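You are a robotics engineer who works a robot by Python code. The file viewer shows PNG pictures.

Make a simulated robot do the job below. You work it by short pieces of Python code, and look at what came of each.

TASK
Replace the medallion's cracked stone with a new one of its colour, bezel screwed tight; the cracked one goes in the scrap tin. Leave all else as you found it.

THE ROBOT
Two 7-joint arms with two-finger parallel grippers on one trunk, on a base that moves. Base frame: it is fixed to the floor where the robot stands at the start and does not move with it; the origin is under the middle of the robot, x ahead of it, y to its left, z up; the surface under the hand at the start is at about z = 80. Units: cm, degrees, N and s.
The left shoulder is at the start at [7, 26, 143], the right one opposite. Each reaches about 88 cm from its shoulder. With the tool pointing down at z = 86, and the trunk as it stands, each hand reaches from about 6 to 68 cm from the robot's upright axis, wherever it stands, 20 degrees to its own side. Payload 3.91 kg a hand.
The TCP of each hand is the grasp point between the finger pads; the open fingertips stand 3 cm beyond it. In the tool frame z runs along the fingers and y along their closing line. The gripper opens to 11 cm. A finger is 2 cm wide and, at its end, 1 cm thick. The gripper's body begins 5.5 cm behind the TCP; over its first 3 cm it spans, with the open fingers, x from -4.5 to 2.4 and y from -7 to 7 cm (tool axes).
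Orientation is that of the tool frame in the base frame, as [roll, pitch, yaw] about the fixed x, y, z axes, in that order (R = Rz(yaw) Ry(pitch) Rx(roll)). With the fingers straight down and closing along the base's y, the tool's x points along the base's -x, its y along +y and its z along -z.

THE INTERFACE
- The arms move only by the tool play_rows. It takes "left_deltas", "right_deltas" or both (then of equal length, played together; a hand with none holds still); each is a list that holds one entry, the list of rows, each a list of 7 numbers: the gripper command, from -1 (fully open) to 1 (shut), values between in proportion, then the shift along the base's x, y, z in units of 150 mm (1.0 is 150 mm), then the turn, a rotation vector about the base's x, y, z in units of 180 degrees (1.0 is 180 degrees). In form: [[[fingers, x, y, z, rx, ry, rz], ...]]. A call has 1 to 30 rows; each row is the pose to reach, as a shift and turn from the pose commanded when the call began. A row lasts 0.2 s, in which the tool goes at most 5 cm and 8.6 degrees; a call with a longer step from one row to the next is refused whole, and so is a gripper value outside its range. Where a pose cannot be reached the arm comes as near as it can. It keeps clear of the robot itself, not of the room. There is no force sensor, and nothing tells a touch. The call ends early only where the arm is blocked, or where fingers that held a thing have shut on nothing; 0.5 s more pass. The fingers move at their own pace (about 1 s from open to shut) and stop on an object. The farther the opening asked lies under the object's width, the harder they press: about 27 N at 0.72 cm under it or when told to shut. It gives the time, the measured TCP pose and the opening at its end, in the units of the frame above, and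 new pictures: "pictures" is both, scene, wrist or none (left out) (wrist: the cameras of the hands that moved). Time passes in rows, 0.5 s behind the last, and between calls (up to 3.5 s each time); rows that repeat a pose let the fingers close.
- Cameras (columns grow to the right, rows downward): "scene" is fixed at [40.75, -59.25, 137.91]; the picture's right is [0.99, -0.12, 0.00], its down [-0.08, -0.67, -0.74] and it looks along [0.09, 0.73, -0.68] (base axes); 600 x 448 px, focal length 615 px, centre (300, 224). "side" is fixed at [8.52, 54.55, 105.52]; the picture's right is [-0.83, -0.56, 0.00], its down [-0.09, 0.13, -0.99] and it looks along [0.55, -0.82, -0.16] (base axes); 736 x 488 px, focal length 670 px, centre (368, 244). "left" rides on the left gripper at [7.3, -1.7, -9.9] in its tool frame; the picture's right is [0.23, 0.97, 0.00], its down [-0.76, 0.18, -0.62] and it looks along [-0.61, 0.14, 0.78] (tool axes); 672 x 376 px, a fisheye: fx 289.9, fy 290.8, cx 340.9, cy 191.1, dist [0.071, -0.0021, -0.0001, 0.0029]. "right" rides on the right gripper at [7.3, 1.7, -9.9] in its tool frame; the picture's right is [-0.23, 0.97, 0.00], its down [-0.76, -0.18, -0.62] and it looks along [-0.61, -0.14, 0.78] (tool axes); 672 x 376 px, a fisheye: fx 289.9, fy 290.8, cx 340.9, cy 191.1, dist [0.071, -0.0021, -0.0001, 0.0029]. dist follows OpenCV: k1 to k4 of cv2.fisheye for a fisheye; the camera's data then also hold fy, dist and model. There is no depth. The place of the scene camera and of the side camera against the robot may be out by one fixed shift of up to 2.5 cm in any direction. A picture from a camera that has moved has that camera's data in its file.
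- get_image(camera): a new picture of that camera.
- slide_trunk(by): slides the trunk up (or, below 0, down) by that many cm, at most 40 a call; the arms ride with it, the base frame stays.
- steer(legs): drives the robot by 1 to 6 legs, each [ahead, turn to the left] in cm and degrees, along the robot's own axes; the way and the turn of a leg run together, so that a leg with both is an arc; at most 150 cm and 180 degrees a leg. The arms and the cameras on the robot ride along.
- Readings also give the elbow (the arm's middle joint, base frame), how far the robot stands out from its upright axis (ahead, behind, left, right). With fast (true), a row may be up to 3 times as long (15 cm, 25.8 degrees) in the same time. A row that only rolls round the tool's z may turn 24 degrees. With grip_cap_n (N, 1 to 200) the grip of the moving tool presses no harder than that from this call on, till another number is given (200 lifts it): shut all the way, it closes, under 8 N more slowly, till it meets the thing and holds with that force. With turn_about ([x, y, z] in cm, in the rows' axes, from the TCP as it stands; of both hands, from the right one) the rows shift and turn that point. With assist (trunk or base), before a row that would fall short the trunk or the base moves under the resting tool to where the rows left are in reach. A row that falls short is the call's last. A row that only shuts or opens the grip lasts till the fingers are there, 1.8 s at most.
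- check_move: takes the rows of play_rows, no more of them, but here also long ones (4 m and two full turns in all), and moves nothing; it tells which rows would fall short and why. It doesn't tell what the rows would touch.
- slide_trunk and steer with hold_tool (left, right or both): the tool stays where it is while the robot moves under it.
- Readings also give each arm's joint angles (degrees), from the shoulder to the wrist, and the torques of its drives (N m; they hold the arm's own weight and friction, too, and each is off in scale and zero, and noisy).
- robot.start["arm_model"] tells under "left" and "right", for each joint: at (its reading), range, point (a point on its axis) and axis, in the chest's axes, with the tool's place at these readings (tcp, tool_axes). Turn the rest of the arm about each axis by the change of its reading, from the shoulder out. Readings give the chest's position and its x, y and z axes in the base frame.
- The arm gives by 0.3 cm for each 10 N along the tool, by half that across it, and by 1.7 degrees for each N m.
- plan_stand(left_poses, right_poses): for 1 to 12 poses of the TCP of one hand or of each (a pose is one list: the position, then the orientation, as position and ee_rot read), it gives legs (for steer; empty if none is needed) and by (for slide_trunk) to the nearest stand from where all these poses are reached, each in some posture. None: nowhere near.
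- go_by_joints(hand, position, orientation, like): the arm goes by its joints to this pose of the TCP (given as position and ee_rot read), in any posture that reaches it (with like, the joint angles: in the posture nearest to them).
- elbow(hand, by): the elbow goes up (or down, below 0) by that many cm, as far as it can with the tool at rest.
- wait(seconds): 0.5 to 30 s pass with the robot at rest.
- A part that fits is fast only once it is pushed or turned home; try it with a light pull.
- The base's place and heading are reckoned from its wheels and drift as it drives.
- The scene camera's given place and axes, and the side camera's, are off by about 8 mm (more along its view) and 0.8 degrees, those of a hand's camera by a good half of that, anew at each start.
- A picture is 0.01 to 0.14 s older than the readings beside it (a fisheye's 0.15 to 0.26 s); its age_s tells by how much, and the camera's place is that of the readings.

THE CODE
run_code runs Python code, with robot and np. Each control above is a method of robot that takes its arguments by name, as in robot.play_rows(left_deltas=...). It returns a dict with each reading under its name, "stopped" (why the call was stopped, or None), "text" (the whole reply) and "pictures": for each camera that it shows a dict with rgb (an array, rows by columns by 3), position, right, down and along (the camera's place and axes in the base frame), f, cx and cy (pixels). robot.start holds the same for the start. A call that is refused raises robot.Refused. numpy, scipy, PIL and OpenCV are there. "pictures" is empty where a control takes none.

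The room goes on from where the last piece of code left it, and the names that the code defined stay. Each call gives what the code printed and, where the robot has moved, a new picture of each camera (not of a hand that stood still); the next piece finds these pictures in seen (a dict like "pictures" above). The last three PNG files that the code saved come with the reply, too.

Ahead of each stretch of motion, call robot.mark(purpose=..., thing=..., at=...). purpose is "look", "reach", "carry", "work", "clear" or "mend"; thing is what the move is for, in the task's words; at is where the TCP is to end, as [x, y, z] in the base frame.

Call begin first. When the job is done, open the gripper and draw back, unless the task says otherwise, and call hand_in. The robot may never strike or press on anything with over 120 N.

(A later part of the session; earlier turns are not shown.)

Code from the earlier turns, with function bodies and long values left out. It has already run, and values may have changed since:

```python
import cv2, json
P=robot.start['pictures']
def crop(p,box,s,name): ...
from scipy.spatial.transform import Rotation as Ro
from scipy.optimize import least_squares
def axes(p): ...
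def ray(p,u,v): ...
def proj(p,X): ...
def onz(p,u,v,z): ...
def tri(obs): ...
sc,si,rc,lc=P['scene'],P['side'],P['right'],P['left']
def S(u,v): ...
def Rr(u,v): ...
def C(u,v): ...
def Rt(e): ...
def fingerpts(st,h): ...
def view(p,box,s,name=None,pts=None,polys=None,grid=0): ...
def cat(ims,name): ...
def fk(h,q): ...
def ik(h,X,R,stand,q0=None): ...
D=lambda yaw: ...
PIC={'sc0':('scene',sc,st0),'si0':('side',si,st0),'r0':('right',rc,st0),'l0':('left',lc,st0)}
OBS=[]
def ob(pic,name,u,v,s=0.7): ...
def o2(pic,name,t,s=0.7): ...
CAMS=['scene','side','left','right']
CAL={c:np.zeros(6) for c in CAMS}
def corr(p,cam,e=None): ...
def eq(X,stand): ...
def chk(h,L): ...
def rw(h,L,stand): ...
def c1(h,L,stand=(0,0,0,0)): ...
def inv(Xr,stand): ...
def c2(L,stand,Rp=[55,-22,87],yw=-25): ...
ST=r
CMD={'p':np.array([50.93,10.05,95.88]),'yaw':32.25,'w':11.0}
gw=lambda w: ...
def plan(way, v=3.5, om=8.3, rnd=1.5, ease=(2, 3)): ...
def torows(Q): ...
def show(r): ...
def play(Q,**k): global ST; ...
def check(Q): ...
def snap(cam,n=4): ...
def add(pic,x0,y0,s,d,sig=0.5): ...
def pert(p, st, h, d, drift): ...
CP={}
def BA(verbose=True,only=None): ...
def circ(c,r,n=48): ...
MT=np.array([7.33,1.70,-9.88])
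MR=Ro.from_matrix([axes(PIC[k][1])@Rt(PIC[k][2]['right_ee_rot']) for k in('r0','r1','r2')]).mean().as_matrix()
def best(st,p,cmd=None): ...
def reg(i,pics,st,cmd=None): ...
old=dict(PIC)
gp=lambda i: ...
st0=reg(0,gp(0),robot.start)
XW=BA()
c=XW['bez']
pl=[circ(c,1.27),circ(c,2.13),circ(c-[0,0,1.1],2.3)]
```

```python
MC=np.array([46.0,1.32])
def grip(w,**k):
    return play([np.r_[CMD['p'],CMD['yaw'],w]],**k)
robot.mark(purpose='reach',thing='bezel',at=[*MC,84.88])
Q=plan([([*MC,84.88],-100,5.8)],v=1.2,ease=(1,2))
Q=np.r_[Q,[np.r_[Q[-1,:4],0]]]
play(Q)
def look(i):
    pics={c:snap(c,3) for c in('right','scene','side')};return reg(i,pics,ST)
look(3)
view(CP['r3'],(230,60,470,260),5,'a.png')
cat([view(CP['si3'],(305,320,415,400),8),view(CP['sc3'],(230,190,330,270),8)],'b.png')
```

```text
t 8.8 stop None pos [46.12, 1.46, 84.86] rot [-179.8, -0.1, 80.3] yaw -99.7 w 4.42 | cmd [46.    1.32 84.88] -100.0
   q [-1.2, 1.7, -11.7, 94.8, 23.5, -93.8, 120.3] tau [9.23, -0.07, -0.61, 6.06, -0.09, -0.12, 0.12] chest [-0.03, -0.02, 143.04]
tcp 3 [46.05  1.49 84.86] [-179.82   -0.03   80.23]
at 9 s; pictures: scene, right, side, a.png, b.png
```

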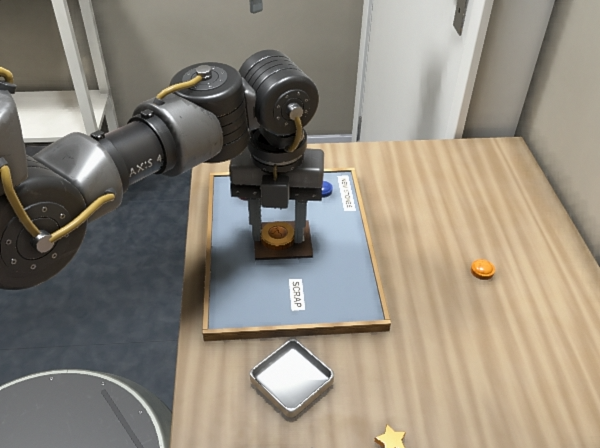

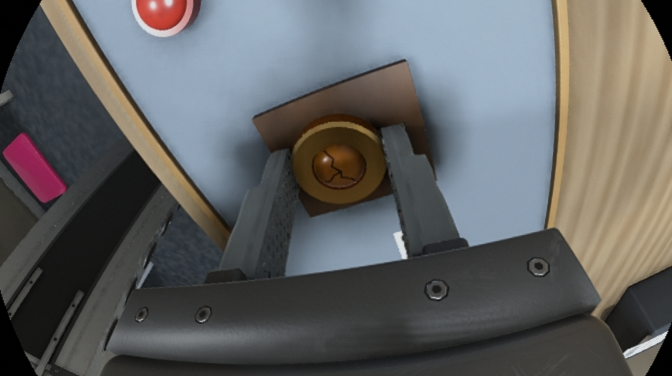

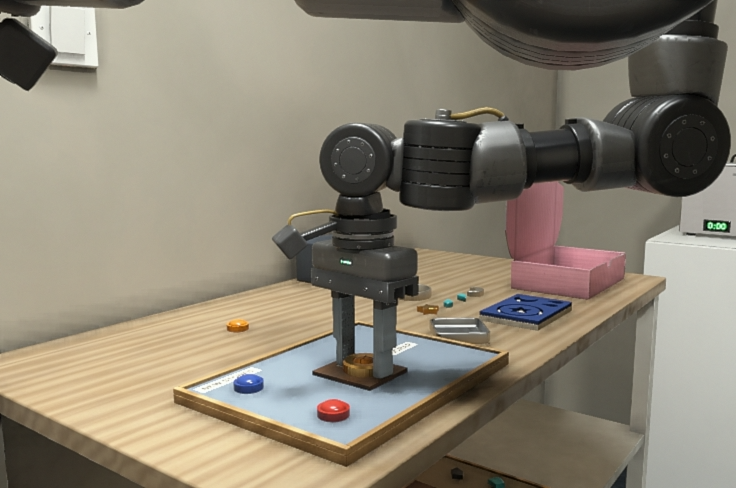

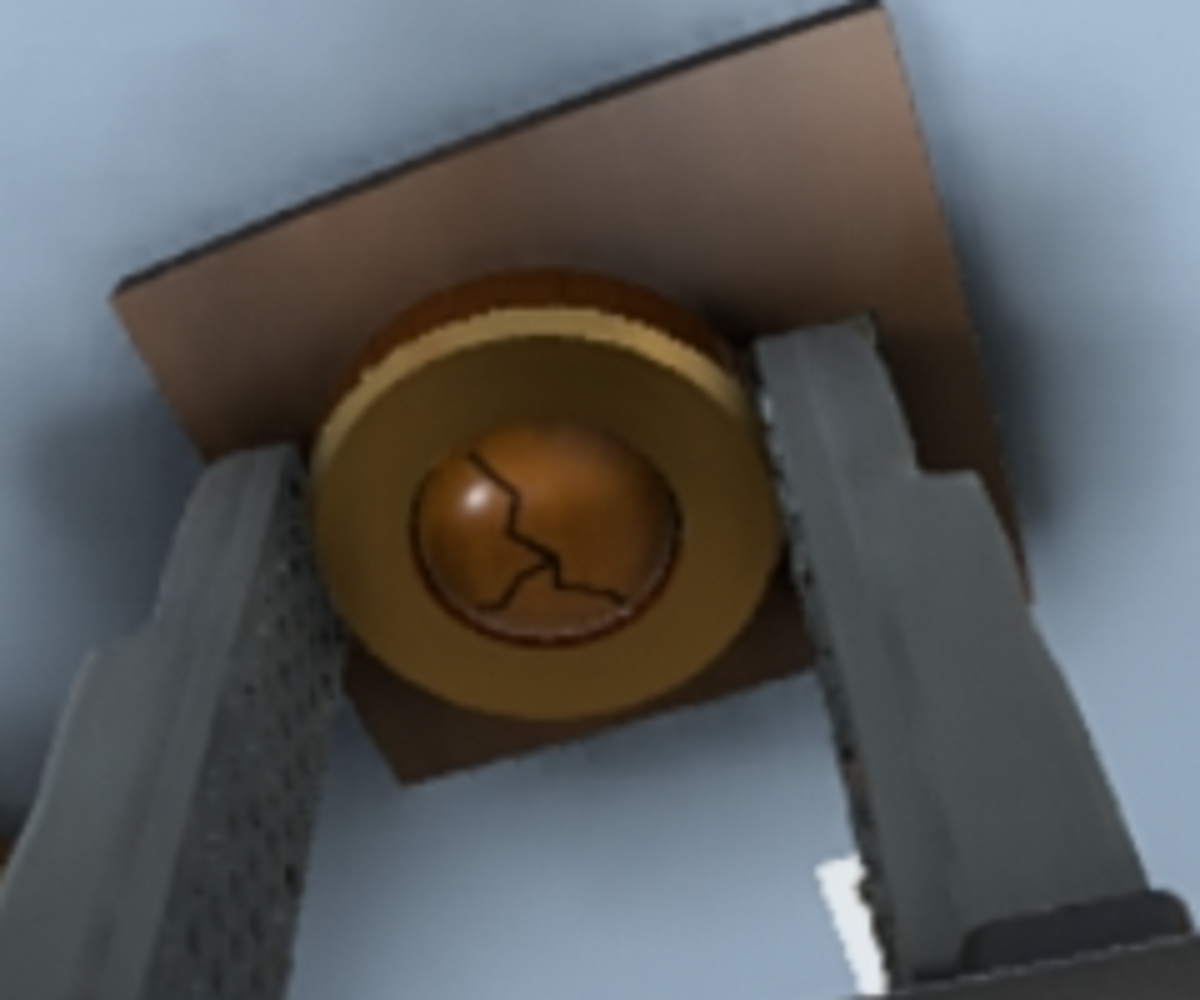

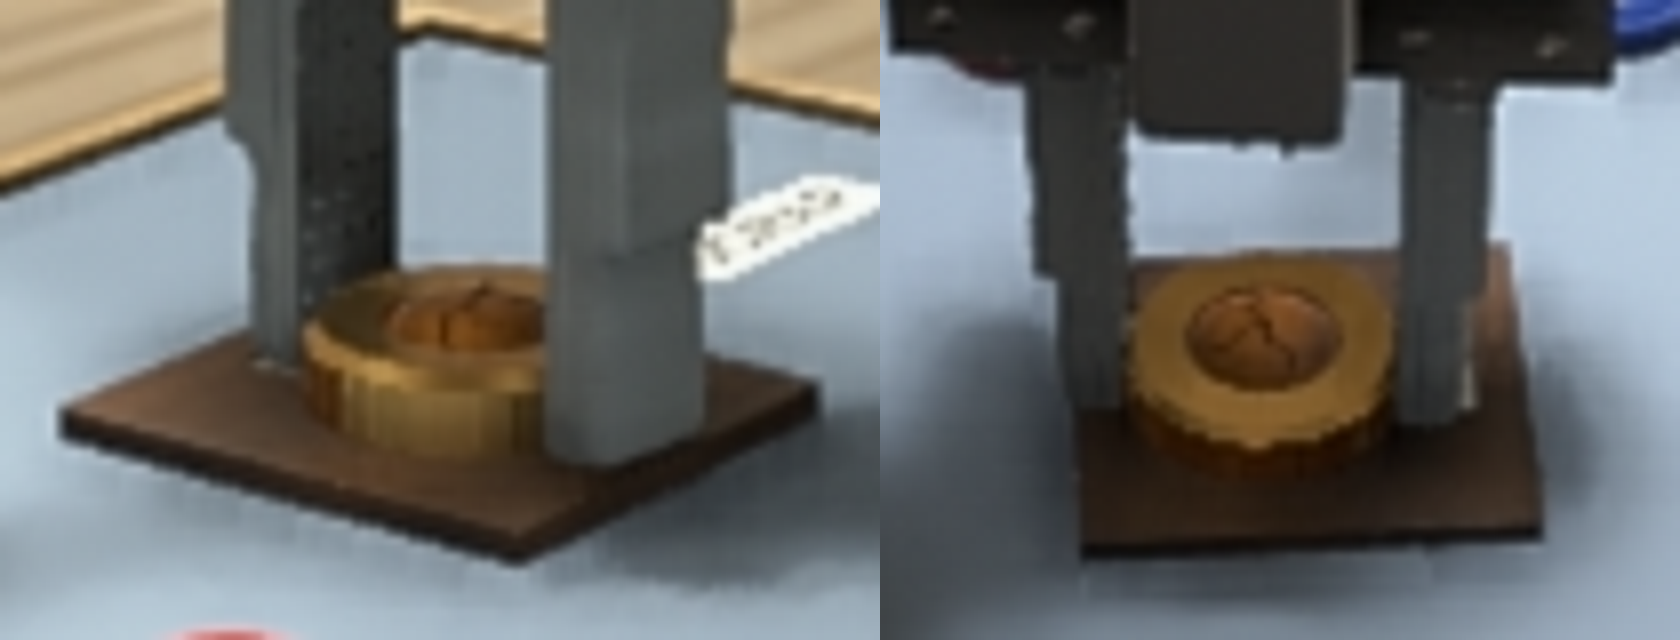

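```python
def fitc(p,uv,z,r=None):
    X=np.array([onz(p,u,v,z) for u,v in uv])[:,:2]
    s=least_squares(lambda x:np.linalg.norm(X-x[:2],axis=1)-(r or x[2]),np.r_[X.mean(0),1.5])
    return np.r_[s.x[:2],z],(r or s.x[2]),s.fun.std()
def intool(i,X):
    s=PIC['r%s'%i][2];return (np.array(X)-s['right_position'])@Rt(s['right_ee_rot'])
U=lambda x0,y0,s,L:[(x0+u/s,y0+v/s) for u,v in L]
for L in([(409,525),(684,525),(548,648),(450,612),(645,610),(440,455),(655,455)],[(545,334),(555,720),(322,520),(775,520),(400,385),(700,390),(385,655),(720,655)]):
    c,r_,e=fitc(CP['r3'],U(230,60,5,L),82.9);print(c,r_,e,intool(3,c))
X=onz(CP['r3'],230+551/5,60+560/5,83.19);print(X,intool(3,X))
print(onz(CP['r3'],230+110/5,60+298/5,81.65),onz(CP['r3'],230+884/5,60+8/5,81.65),onz(CP['r3'],230+406/5,60+786/5,81.65))
print(check([np.r_[CMD['p'],y,0] for y in range(-80,261,20)]))
```

```text
[46.08  1.43 82.9 ] 1.2938392962038001 0.015565710165761526 [-0.05  0.05  1.96]
[46.06  1.33 82.9 ] 2.1309123860558814 0.024032103061457002 [-0.16  0.05  1.96]
[46.09  1.36 83.19] [-0.13  0.07  1.67]
[43.02  4.86 81.65] [50.57  4.55 81.65] [42.77 -1.92 81.65]
every row is in reach
at 9 s; pictures: scene, side
```

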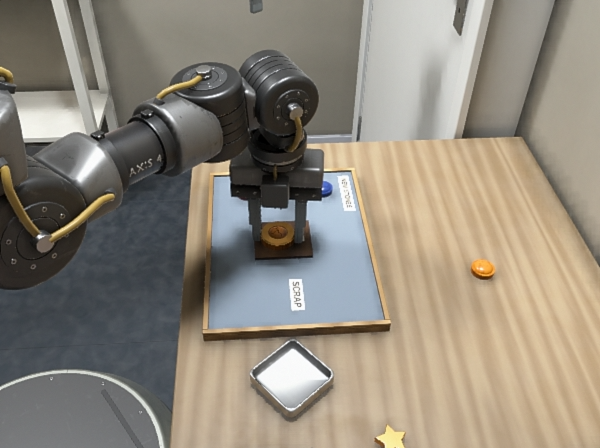

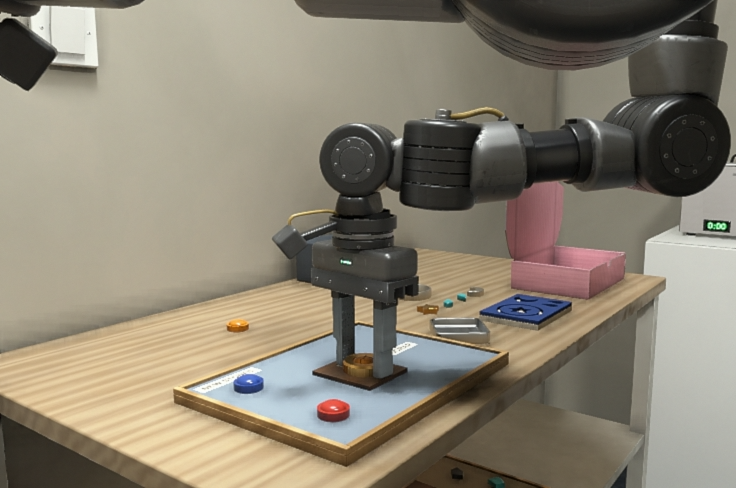

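```python
robot.mark(purpose='work',thing='bezel',at=[*MC,84.92])
play(plan([([*MC,84.92],-60,0)],ease=(2,1)))
look(4)
view(CP['r4'],(230,60,470,260),5,'a.png')
cat([view(CP['si4'],(305,320,415,400),8),view(CP['sc4'],(230,190,330,270),8)],'b.png')
```

```text
t 10.5 stop None pos [45.83, 1.51, 84.86] rot [-180.0, -0.2, 119.9] yaw -60.1 w 4.42 | cmd [46.    1.32 84.92] -60.0
   q [-2.2, 0.5, -6.6, 95.8, 7.3, -93.5, 91.7] tau [8.57, 0.58, -0.8, 6.09, -0.05, -0.25, -0.02] chest [-0.04, -0.01, 143.05]
tcp 4 [45.81  1.41 84.85] [-179.95   -0.17  119.82]
at 11 s; pictures: scene, right, side, a.png, b.png
```

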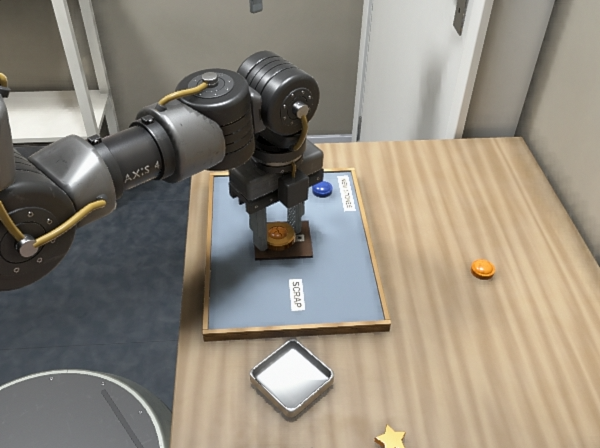

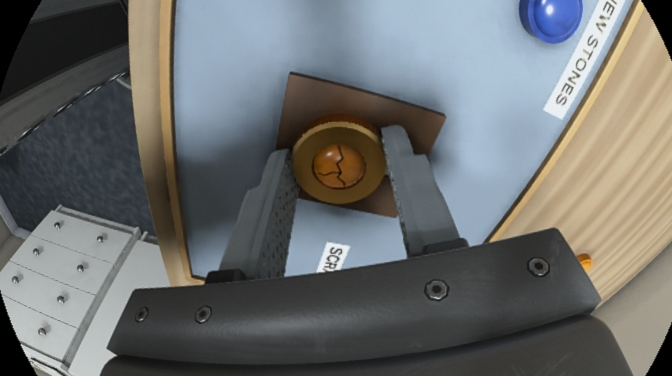

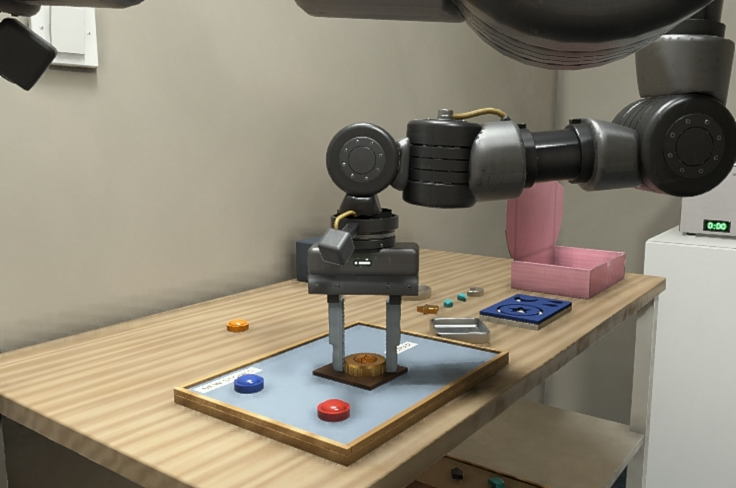

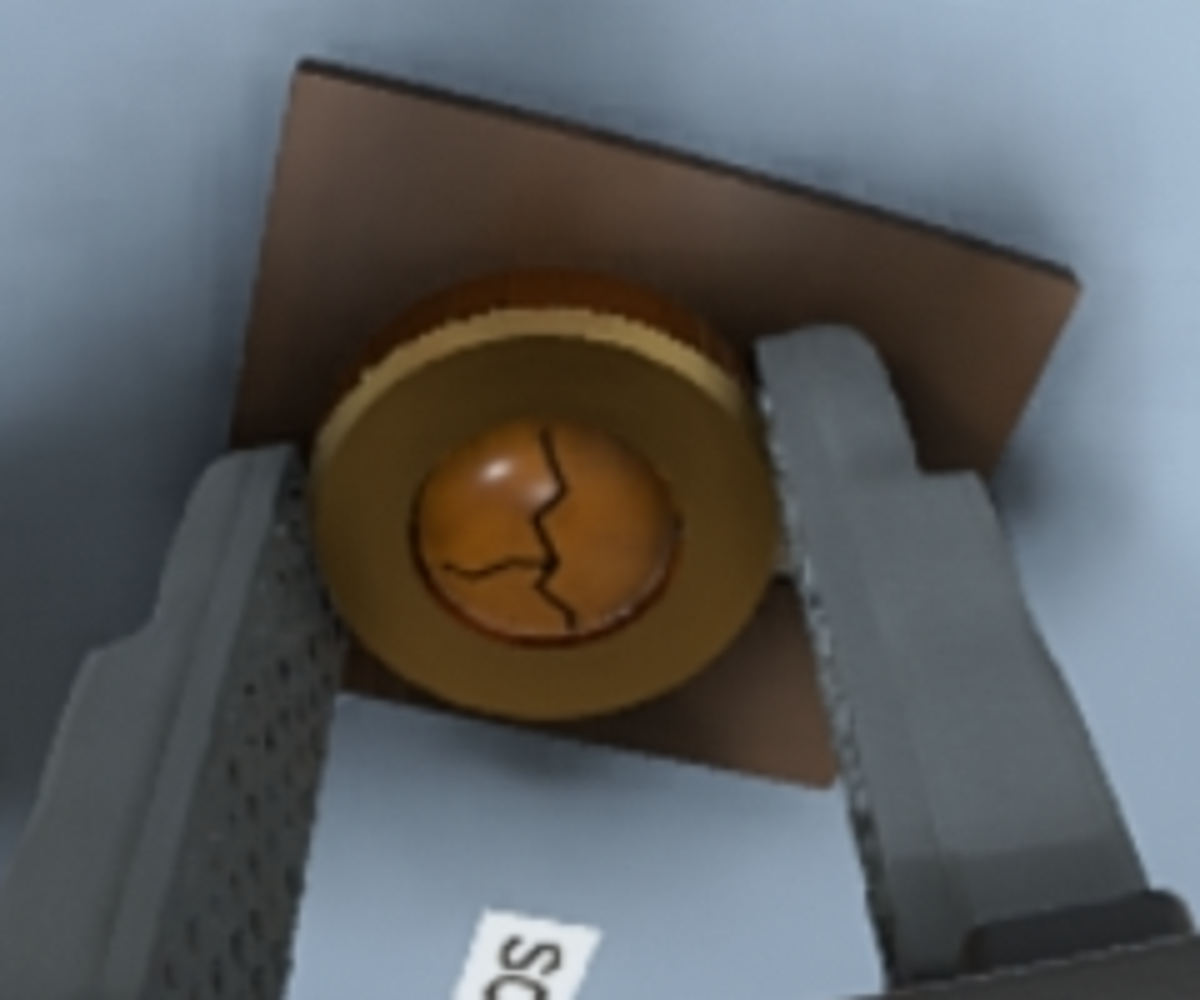

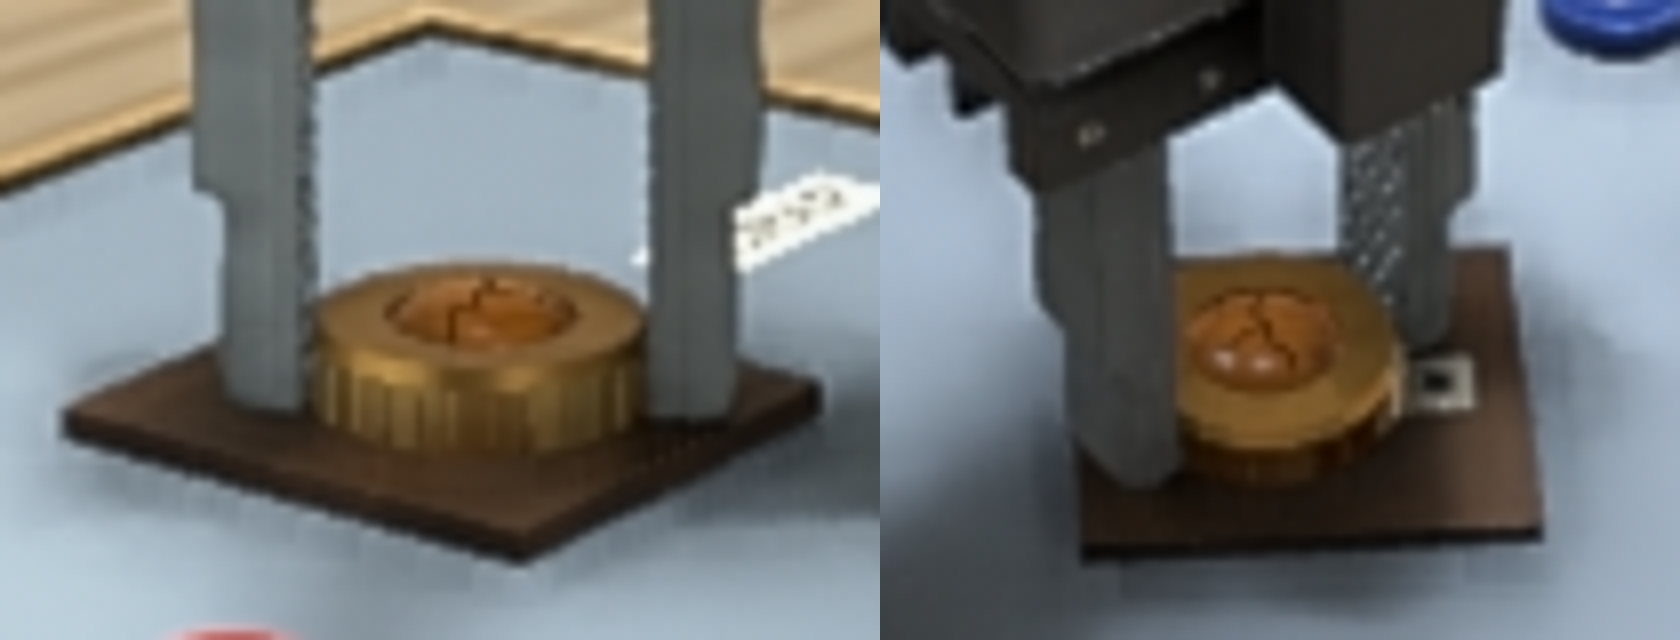

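```python
def shift(a,b,box):
    g=lambda p:cv2.cvtColor(np.asarray(p['rgb']),cv2.COLOR_RGB2GRAY).astype(np.float32)[box[1]:box[3],box[0]:box[2]]
    try:
        cc,W=cv2.findTransformECC(g(a),g(b),np.eye(2,3,dtype=np.float32),cv2.MOTION_TRANSLATION,(3,100,1e-6),None,3)
        return np.r_[W[:,2],cc]
    except Exception as e: return None
def tray(i,j=2):
    for n,c,b in(('trayNR','sc',(195,315,225,345)),('trayFR','sc',(370,310,400,340)),('star','sc',(370,420,410,447)),('stone','sc',(465,255,500,285)),('trayNL','si',(325,435,370,470)),('trayFL','si',(168,378,205,412)),('box','si',(590,260,660,300))):
        print(n,shift(PIC[c+str(j)][1],PIC[c+str(i)][1],b),end='; ')
    print()
tray(2,1);tray(3);tray(4)
cat([view(CP['r3'],(300,108,380,140),10),view(CP['r4'],(300,108,380,140),10)],'a.png')
```

```text
trayNR [0.7  0.17 0.87]; trayFR [-0.02 -0.    1.  ]; star [0.01 0.01 1.  ]; stone [0.04 0.04 0.98]; trayNL [ 0.03 -0.    1.  ]; trayFL [-0.06 -0.03  0.99]; box [-0.02  0.01  1.  ]; 
trayNR [-0.12 -0.11  0.97]; trayFR [-0. -0.  1.]; star [ 0.01 -0.    1.  ]; stone [0.   0.03 1.  ]; trayNL [ 0.   -0.01  1.  ]; trayFL [0. 0. 1.]; box [ 0.02 -0.    1.  ]; 
trayNR [0.1  0.28 0.97]; trayFR [0.06 0.15 0.99]; star [0.   0.01 1.  ]; stone [0.01 0.04 0.99]; trayNL [ 0.53 -0.13  1.  ]; trayFL [ 0.33 -0.03  0.98]; box [ 0.01 -0.    1.  ];
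at 11 s; pictures: a.png
```

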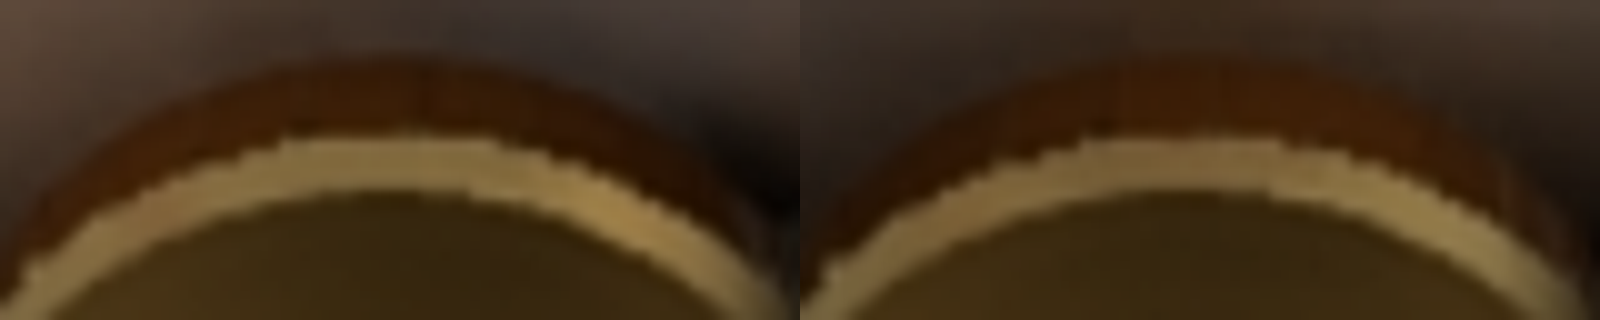

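```python
robot.mark(purpose='work',thing='bezel',at=[*MC,85.02])
Q=plan([([*MC,85.02],100,0)],om=14,ease=(1,1))
try: play(Q)
except robot.Refused as e:
    print(e);play(plan([([*MC,85.02],100,0)],ease=(1,1)))
look(5);tray(5)
view(CP['r5'],(230,60,470,260),5,'a.png')
cat([view(CP['si5'],(305,320,415,400),8),view(CP['sc5'],(230,190,330,270),8)],'b.png')
```

```text
t 13.5 stop None pos [45.96, 1.4, 85.02] rot [-179.8, 0.0, -79.7] yaw 100.3 w 4.42 | cmd [46.    1.32 85.02] 100.0
   q [3.1, -4.2, 14.2, 90.4, -66.5, -95.3, -15.7] tau [10.23, -1.93, -2.31, 5.51, -0.22, 0.39, 0.02] chest [0.01, -0.02, 143.04]
tcp 5 [45.92  1.33 85.03] [-179.72    0.    -79.75]
trayNR [1.39 0.13 0.41]; trayFR [-0.3  -0.75  0.98]; star [-0.01 -0.01  1.  ]; stone [-0.    0.03  1.  ]; trayNL [0.05 0.59 1.  ]; trayFL [-0.53  0.5   1.  ]; box [ 0.02 -0.02  1.  ];
at 14 s; pictures: scene, right, side, a.png, b.png
```

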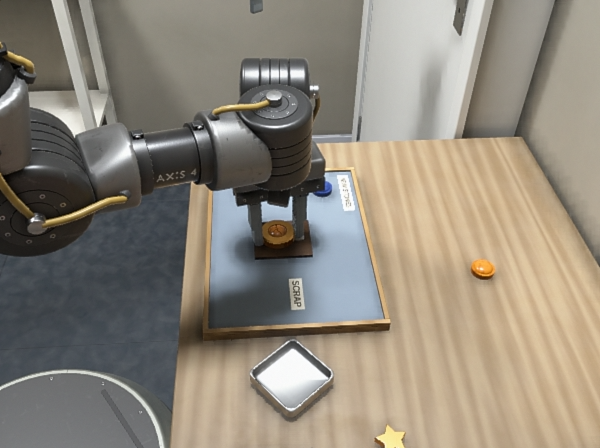

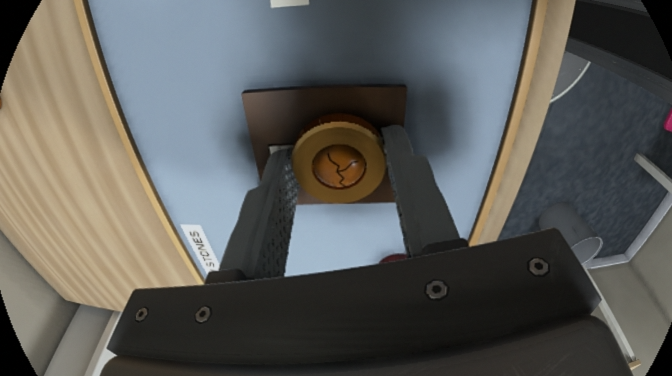

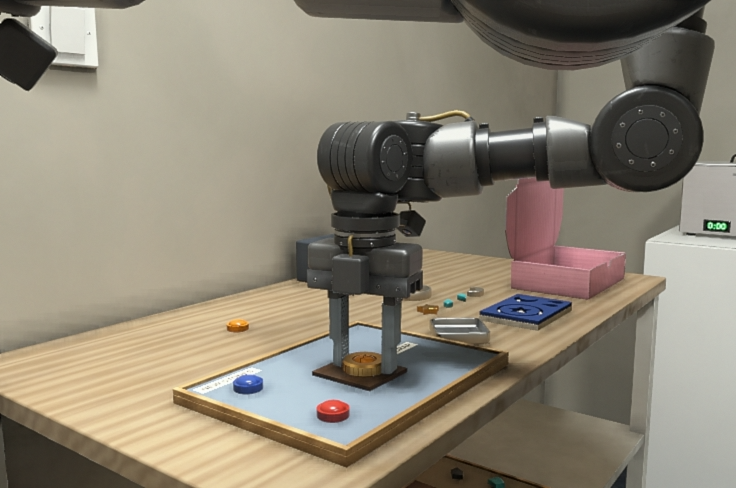

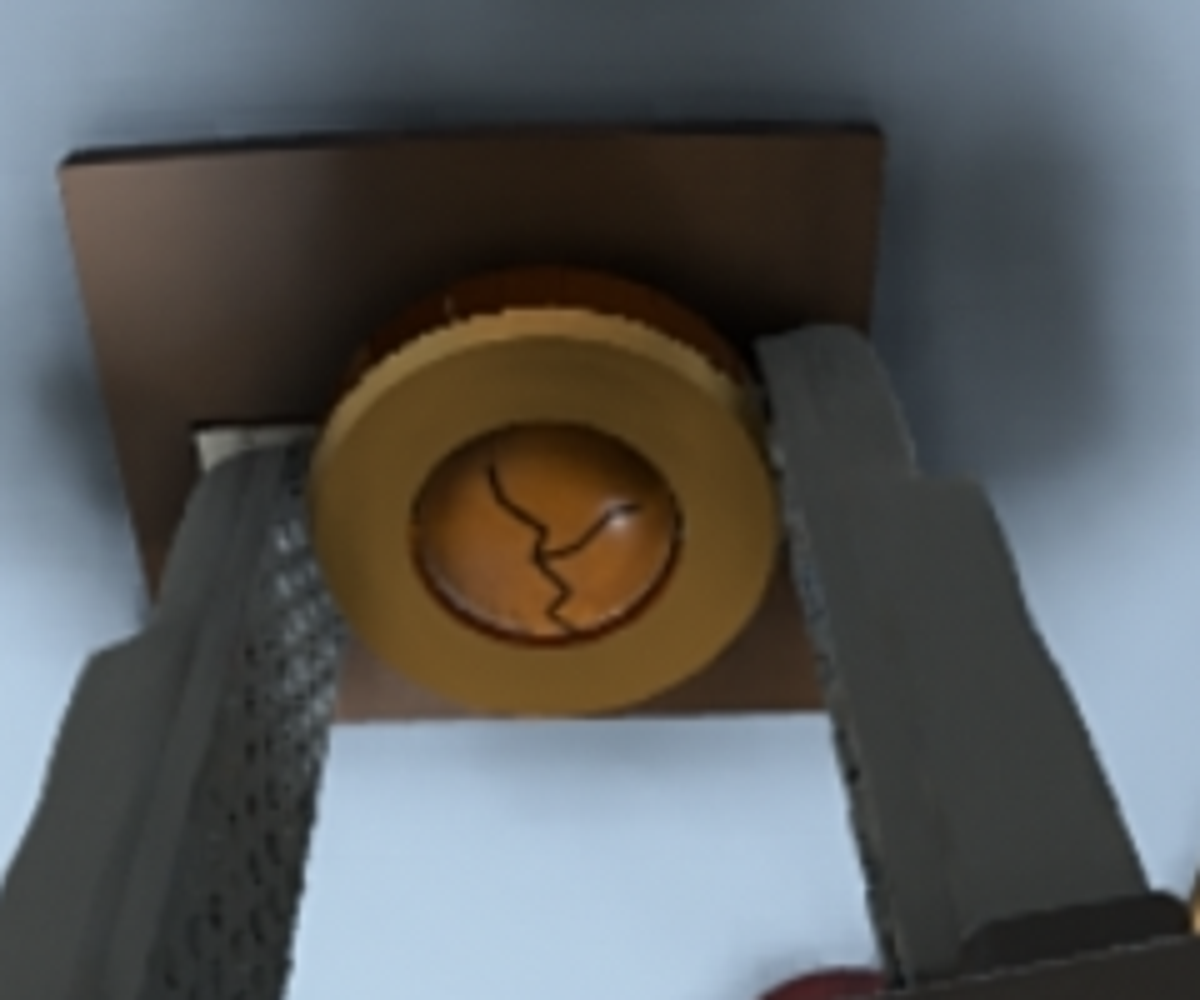

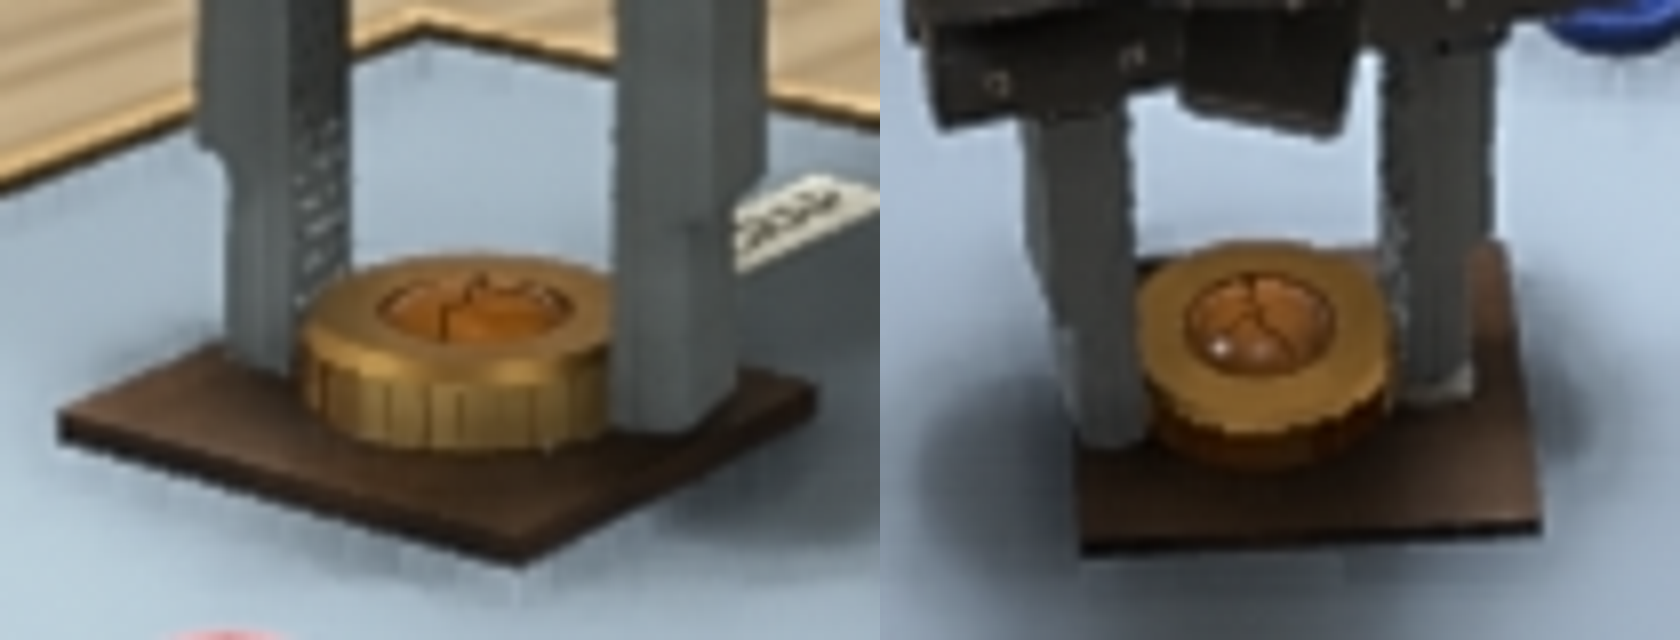

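```python
robot.mark(purpose='work',thing='bezel',at=[*MC,85.3])
play([[*MC,85.16,100,0],[*MC,85.3,100,0]])
look(6);tray(6,5)
for n,c,b in(('stone in hand cam','r',(325,150,358,182)),('block in hand cam','r',(235,80,270,110)),('bezel in hand cam','r',(310,118,370,135)),('block side','si',(308,364,335,385)),('bezel side','si',(352,349,376,355))): print(n,shift(PIC[c+'5'][1],PIC[c+'6'][1],b))
view(CP['r6'],(230,60,470,260),5,'a.png')
cat([view(CP['si5'],(305,320,415,400),7),view(CP['si6'],(305,320,415,400),7)],'b.png')
```

```text
t 14.5 stop None pos [46.01, 1.52, 85.3] rot [-179.8, -0.2, -79.9] yaw 100.1 w 4.42 | cmd [46.    1.32 85.3 ] 100.0
   q [3.4, -5.1, 15.2, 90.7, -66.5, -96.5, -16.4] tau [11.9, -1.68, -1.64, 6.16, -0.12, 0.38, -0.04] chest [-0.03, -0.03, 143.04]
tcp 6 [45.95  1.49 85.31] [-179.8    -0.2   -79.94]
trayNR [-0.21 -0.63  0.9 ]; trayFR [-0.14 -0.26  0.97]; star [0. 0. 1.]; stone [-0.02 -0.02  1.  ]; trayNL [-0.36  0.23  0.98]; trayFL [-0.3   0.18  0.98]; box [-0.   -0.01  1.  ]; 
stone in hand cam [0.15 0.26 0.97]
block in hand cam [ 2.38 -3.16  0.97]
bezel in hand cam [0.18 0.36 0.97]
block side [-0.08  0.14  0.99]
bezel side [-0.48  0.63  0.78]
at 15 s; pictures: scene, right, side, a.png, b.png
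```

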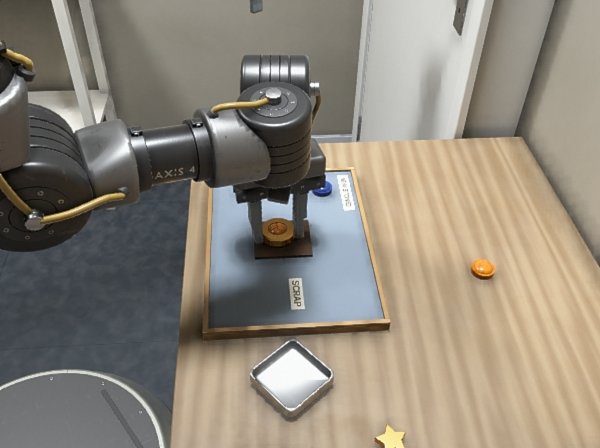

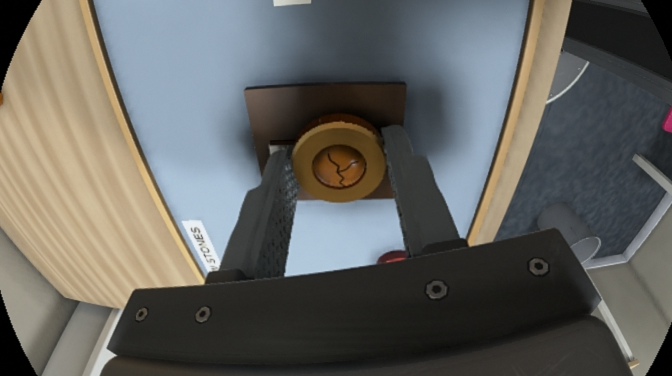

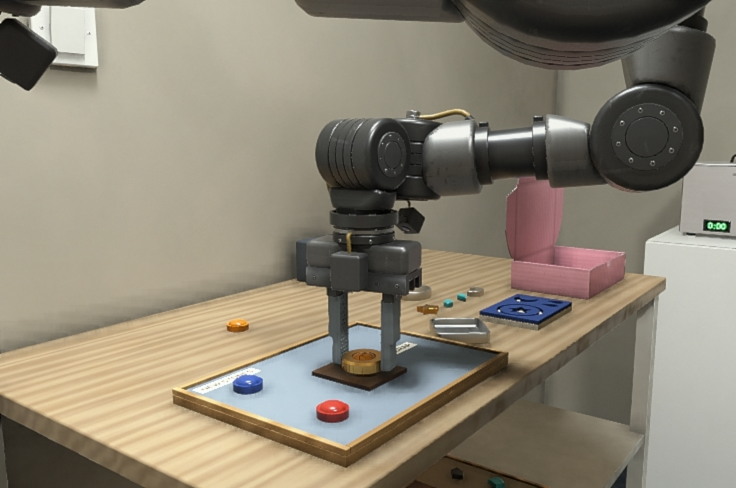

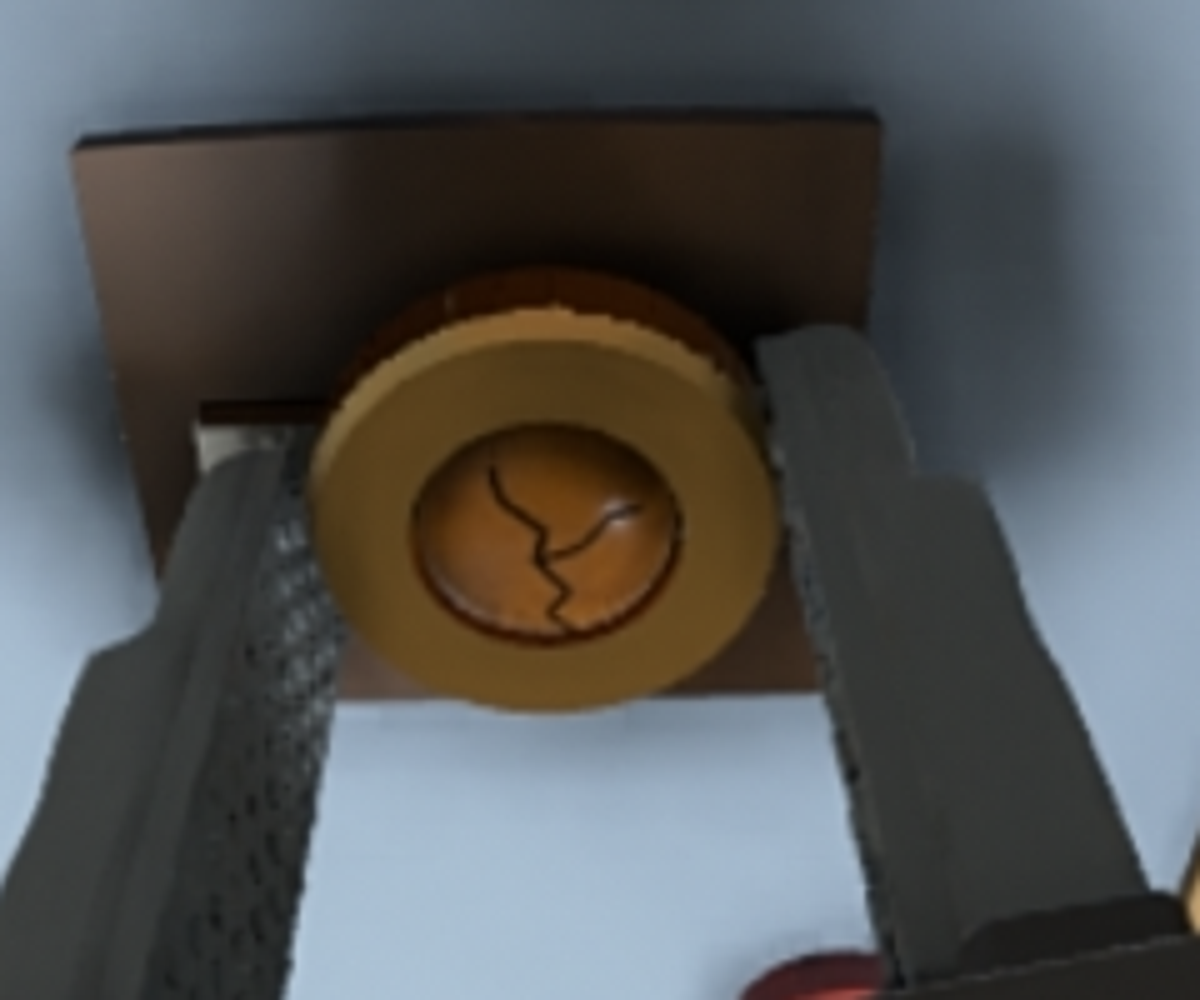

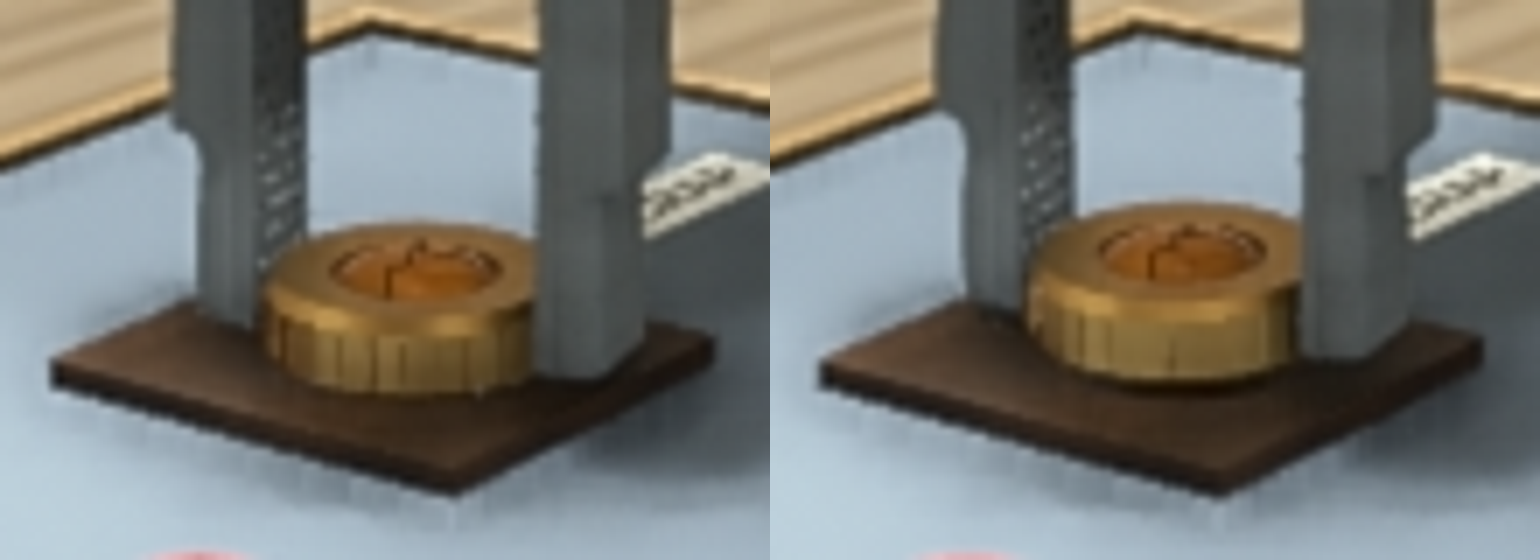

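```python
def toolcam():
    p=dict(CP['r3']);s=PIC['r3'][2];R=Rt(s['right_ee_rot']);p['position']=(p['position']-s['right_position'])@R
    for a in('right','down','along'):p[a]=p[a]@R
    return p
TC=toolcam()
obs=[(0,[(551,560),(478,609),(624,598),(469,453)]),(40,[(550,565),(444,566),(570,628),(546,426)]),(200,[(541,553),(640,506),(490,464),(572,632)])]
def f(x):
    r=[]
    for th,L in obs:
        Rz=Ro.from_euler('z',th,degrees=True).as_matrix()
        for j,uv in enumerate(U(230,60,5,L)):
            Y=Rz@np.r_[x[3+3*j:5+3*j],0]+[x[0],x[1],x[5+3*j]+x[2]*th/360]
            r+=list(proj(TC,Y)[0]-uv)
    return np.r_[r,(x[5]-1.67)*30]
s=least_squares(f,np.r_[0,0,0.1,[0,0,1.7]*4]);print(s.x,s.fun.std())
cat([view(CP['r%d'%i],(305,135,375,200),7) for i in(3,4,5)],'a.png')
```

```text
[-0.1   0.02  0.02 -0.04  0.05  1.67 -0.56 -0.79  1.82 -0.78  0.6   1.9   1.06 -0.45  2.02] 0.5340339298262943
at 15 s; pictures: a.png
```

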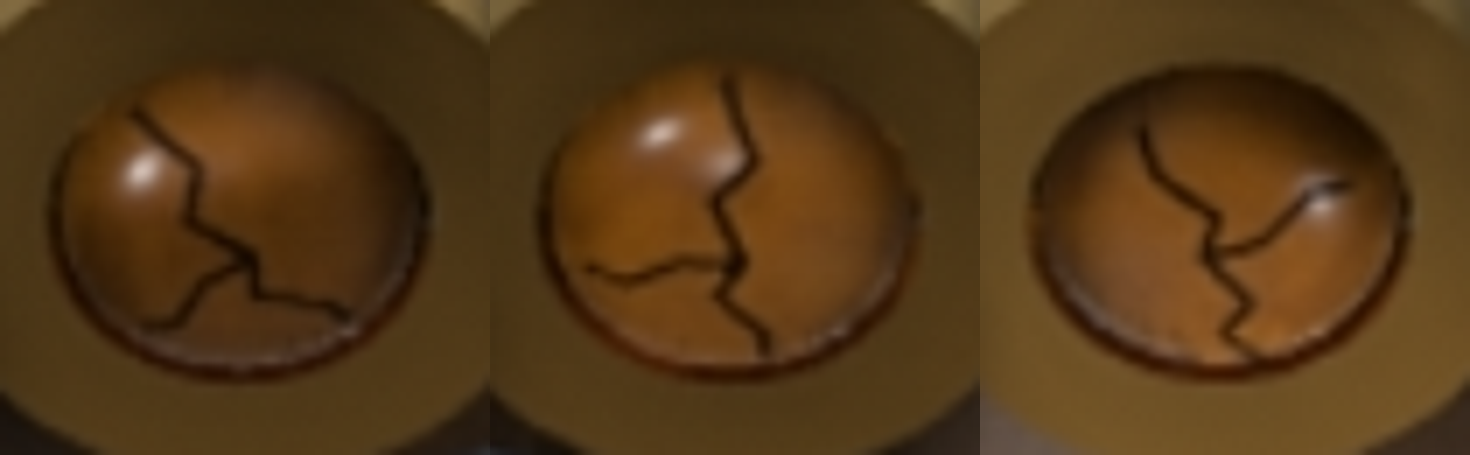

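```python
obs=[[(249,260),(145,325),(349,316),(188,219),(200,170),(256,294),(210,279)],
     [(741-490,268),(586-490,268),(767-490,355),(715-490,202),(757-490,160),(718-490,294),(684-490,261)],
     [(1211-980,253),(1353-980,184),(1142-980,125),(1251-980,300),(1225-980,334),(1219-980,216),(1263-980,240)]]
def f(x):
    r=[]
    for th,dz,L in zip((0,x[2],x[3]),(0,x[4],x[5]),obs):
        Rz=Ro.from_euler('z',th,degrees=True).as_matrix()
        for j,uv in enumerate(U(305,135,7,L)):
            Y=Rz@np.r_[x[6+3*j:8+3*j],0]+[x[0],x[1],x[8+3*j]+dz]
            r+=list(proj(TC,Y)[0]-uv)
    return np.r_[r,(x[8]-1.67)*30,(x[4]*5-x[5])*5]
s=least_squares(f,np.r_[0,0,40,200,0,0,[0.1,0.1,1.7]*7]);print(s.x[:6],s.fun.std(),np.sqrt(np.diag(np.linalg.inv(s.jac.T@s.jac)))[:6]*0.3);print(s.x[6:].reshape(-1,3))
for uv in U(230,60,5,[(868,315),(194,430),(194,427)]):
    print([(z,round(np.linalg.norm(onz(TC,*uv,z)[:2]-s.x[:2]),2)) for z in(3.1,3.2,3.3,3.4,3.5)],onz(TC,*uv,3.25))
for i,L in((5,[(60,167),(886,135)]),(6,[(72,152),(882,122)])):
    print([onz(CP['r%d'%i],*uv,81.65) for uv in U(230,60,5,L)])
cat([view(CP['r%d'%i],(260,130,310,165),12) for i in(5,6)],'a.png')
cat([view(CP['si%d'%i],(335,343,395,383),9) for i in(3,5,6)],'b.png')
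```

```text
[ -0.12   0.03  35.11 199.65  -0.     0.02] 0.19840009555533175 [0.02 0.01 0.75 0.86 0.01 0.04]
[[-0.03  0.07  1.67]
 [-0.53 -0.81  1.88]
 [-0.8   0.58  1.92]
 [ 0.36 -0.25  1.72]
 [ 0.69 -0.1   1.77]
 [-0.31  0.03  1.7 ]
 [-0.14 -0.26  1.72]]
[(3.1, np.float64(3.53)), (3.2, np.float64(3.53)), (3.3, np.float64(3.53)), (3.4, np.float64(3.53)), (3.5, np.float64(3.53))] [0.86 3.42 3.25]
[(3.1, np.float64(3.55)), (3.2, np.float64(3.57)), (3.3, np.float64(3.59)), (3.4, np.float64(3.61)), (3.5, np.float64(3.63))] [ 1.21 -3.29  3.25]
[(3.1, np.float64(3.55)), (3.2, np.float64(3.57)), (3.3, np.float64(3.59)), (3.4, np.float64(3.61)), (3.5, np.float64(3.63))] [ 1.24 -3.27  3.25]
[array([50.19, -2.08, 81.65]), array([42.63, -1.87, 81.65])]
[array([50.16, -1.99, 81.65]), array([42.63, -1.74, 81.65])]
at 15 s; pictures: a.png, b.png
```

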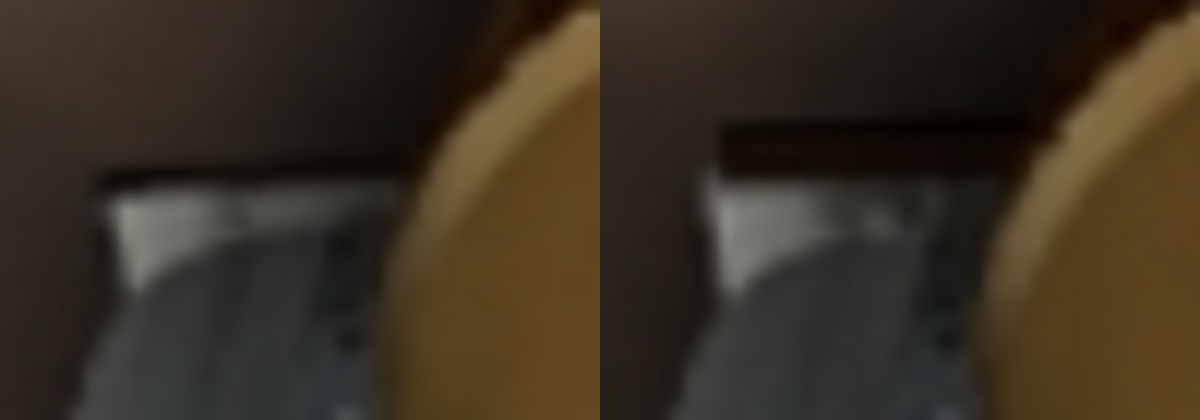

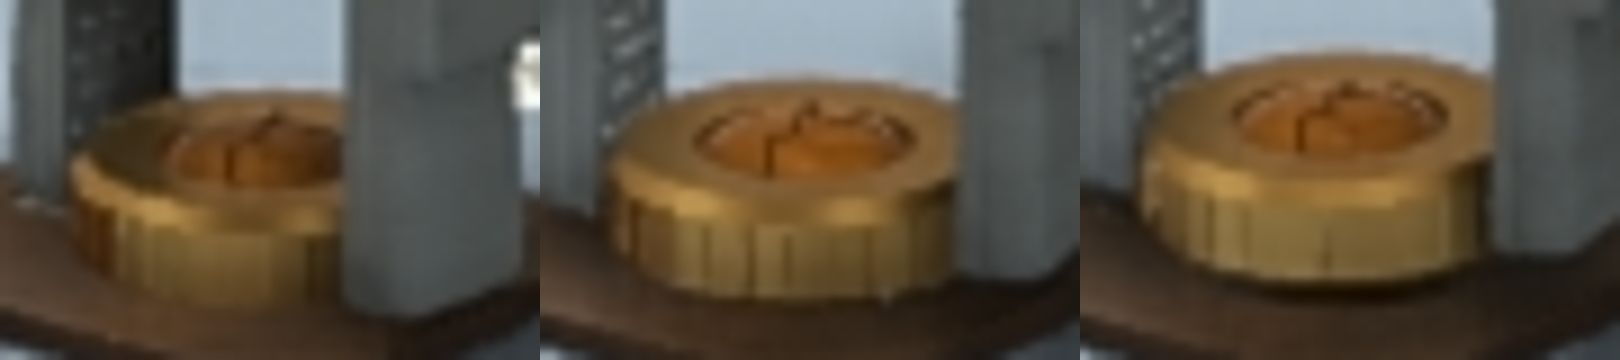

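```python
robot.mark(purpose='work',thing='bezel',at=[*MC,84.86])
play([[*MC,85.15,98.5,0],[*MC,84.98,98.5,0],[*MC,84.86,98.5,0]])
look(7);tray(7,6)
view(CP['r7'],(230,60,470,260),5,'a.png')
cat([view(CP['si3'],(305,320,415,400),7),view(CP['si7'],(305,320,415,400),7)],'b.png')
```

```text
t 15.5 stop None pos [45.9, 1.41, 84.95] rot [-179.9, 0.1, -81.6] yaw 98.4 w 4.41 | cmd [46.    1.32 84.86] 98.5
   q [3.1, -3.9, 13.8, 90.2, -65.4, -95.0, -14.4] tau [9.59, -0.16, -1.81, 5.51, -0.04, 0.15, -0.04] chest [-0.03, -0.01, 143.04]
tcp 7 [45.86  1.36 84.92] [-179.85    0.01  -81.63]
trayNR [0.15 0.54 0.9 ]; trayFR [-0.02 -0.01  1.  ]; star [ 0. -0.  1.]; stone [0.02 0.02 1.  ]; trayNL [-0.02 -0.    1.  ]; trayFL [-0.01 -0.    1.  ]; box [-0. -0.  1.];
at 15 s; pictures: scene, right, side, a.png, b.png
```

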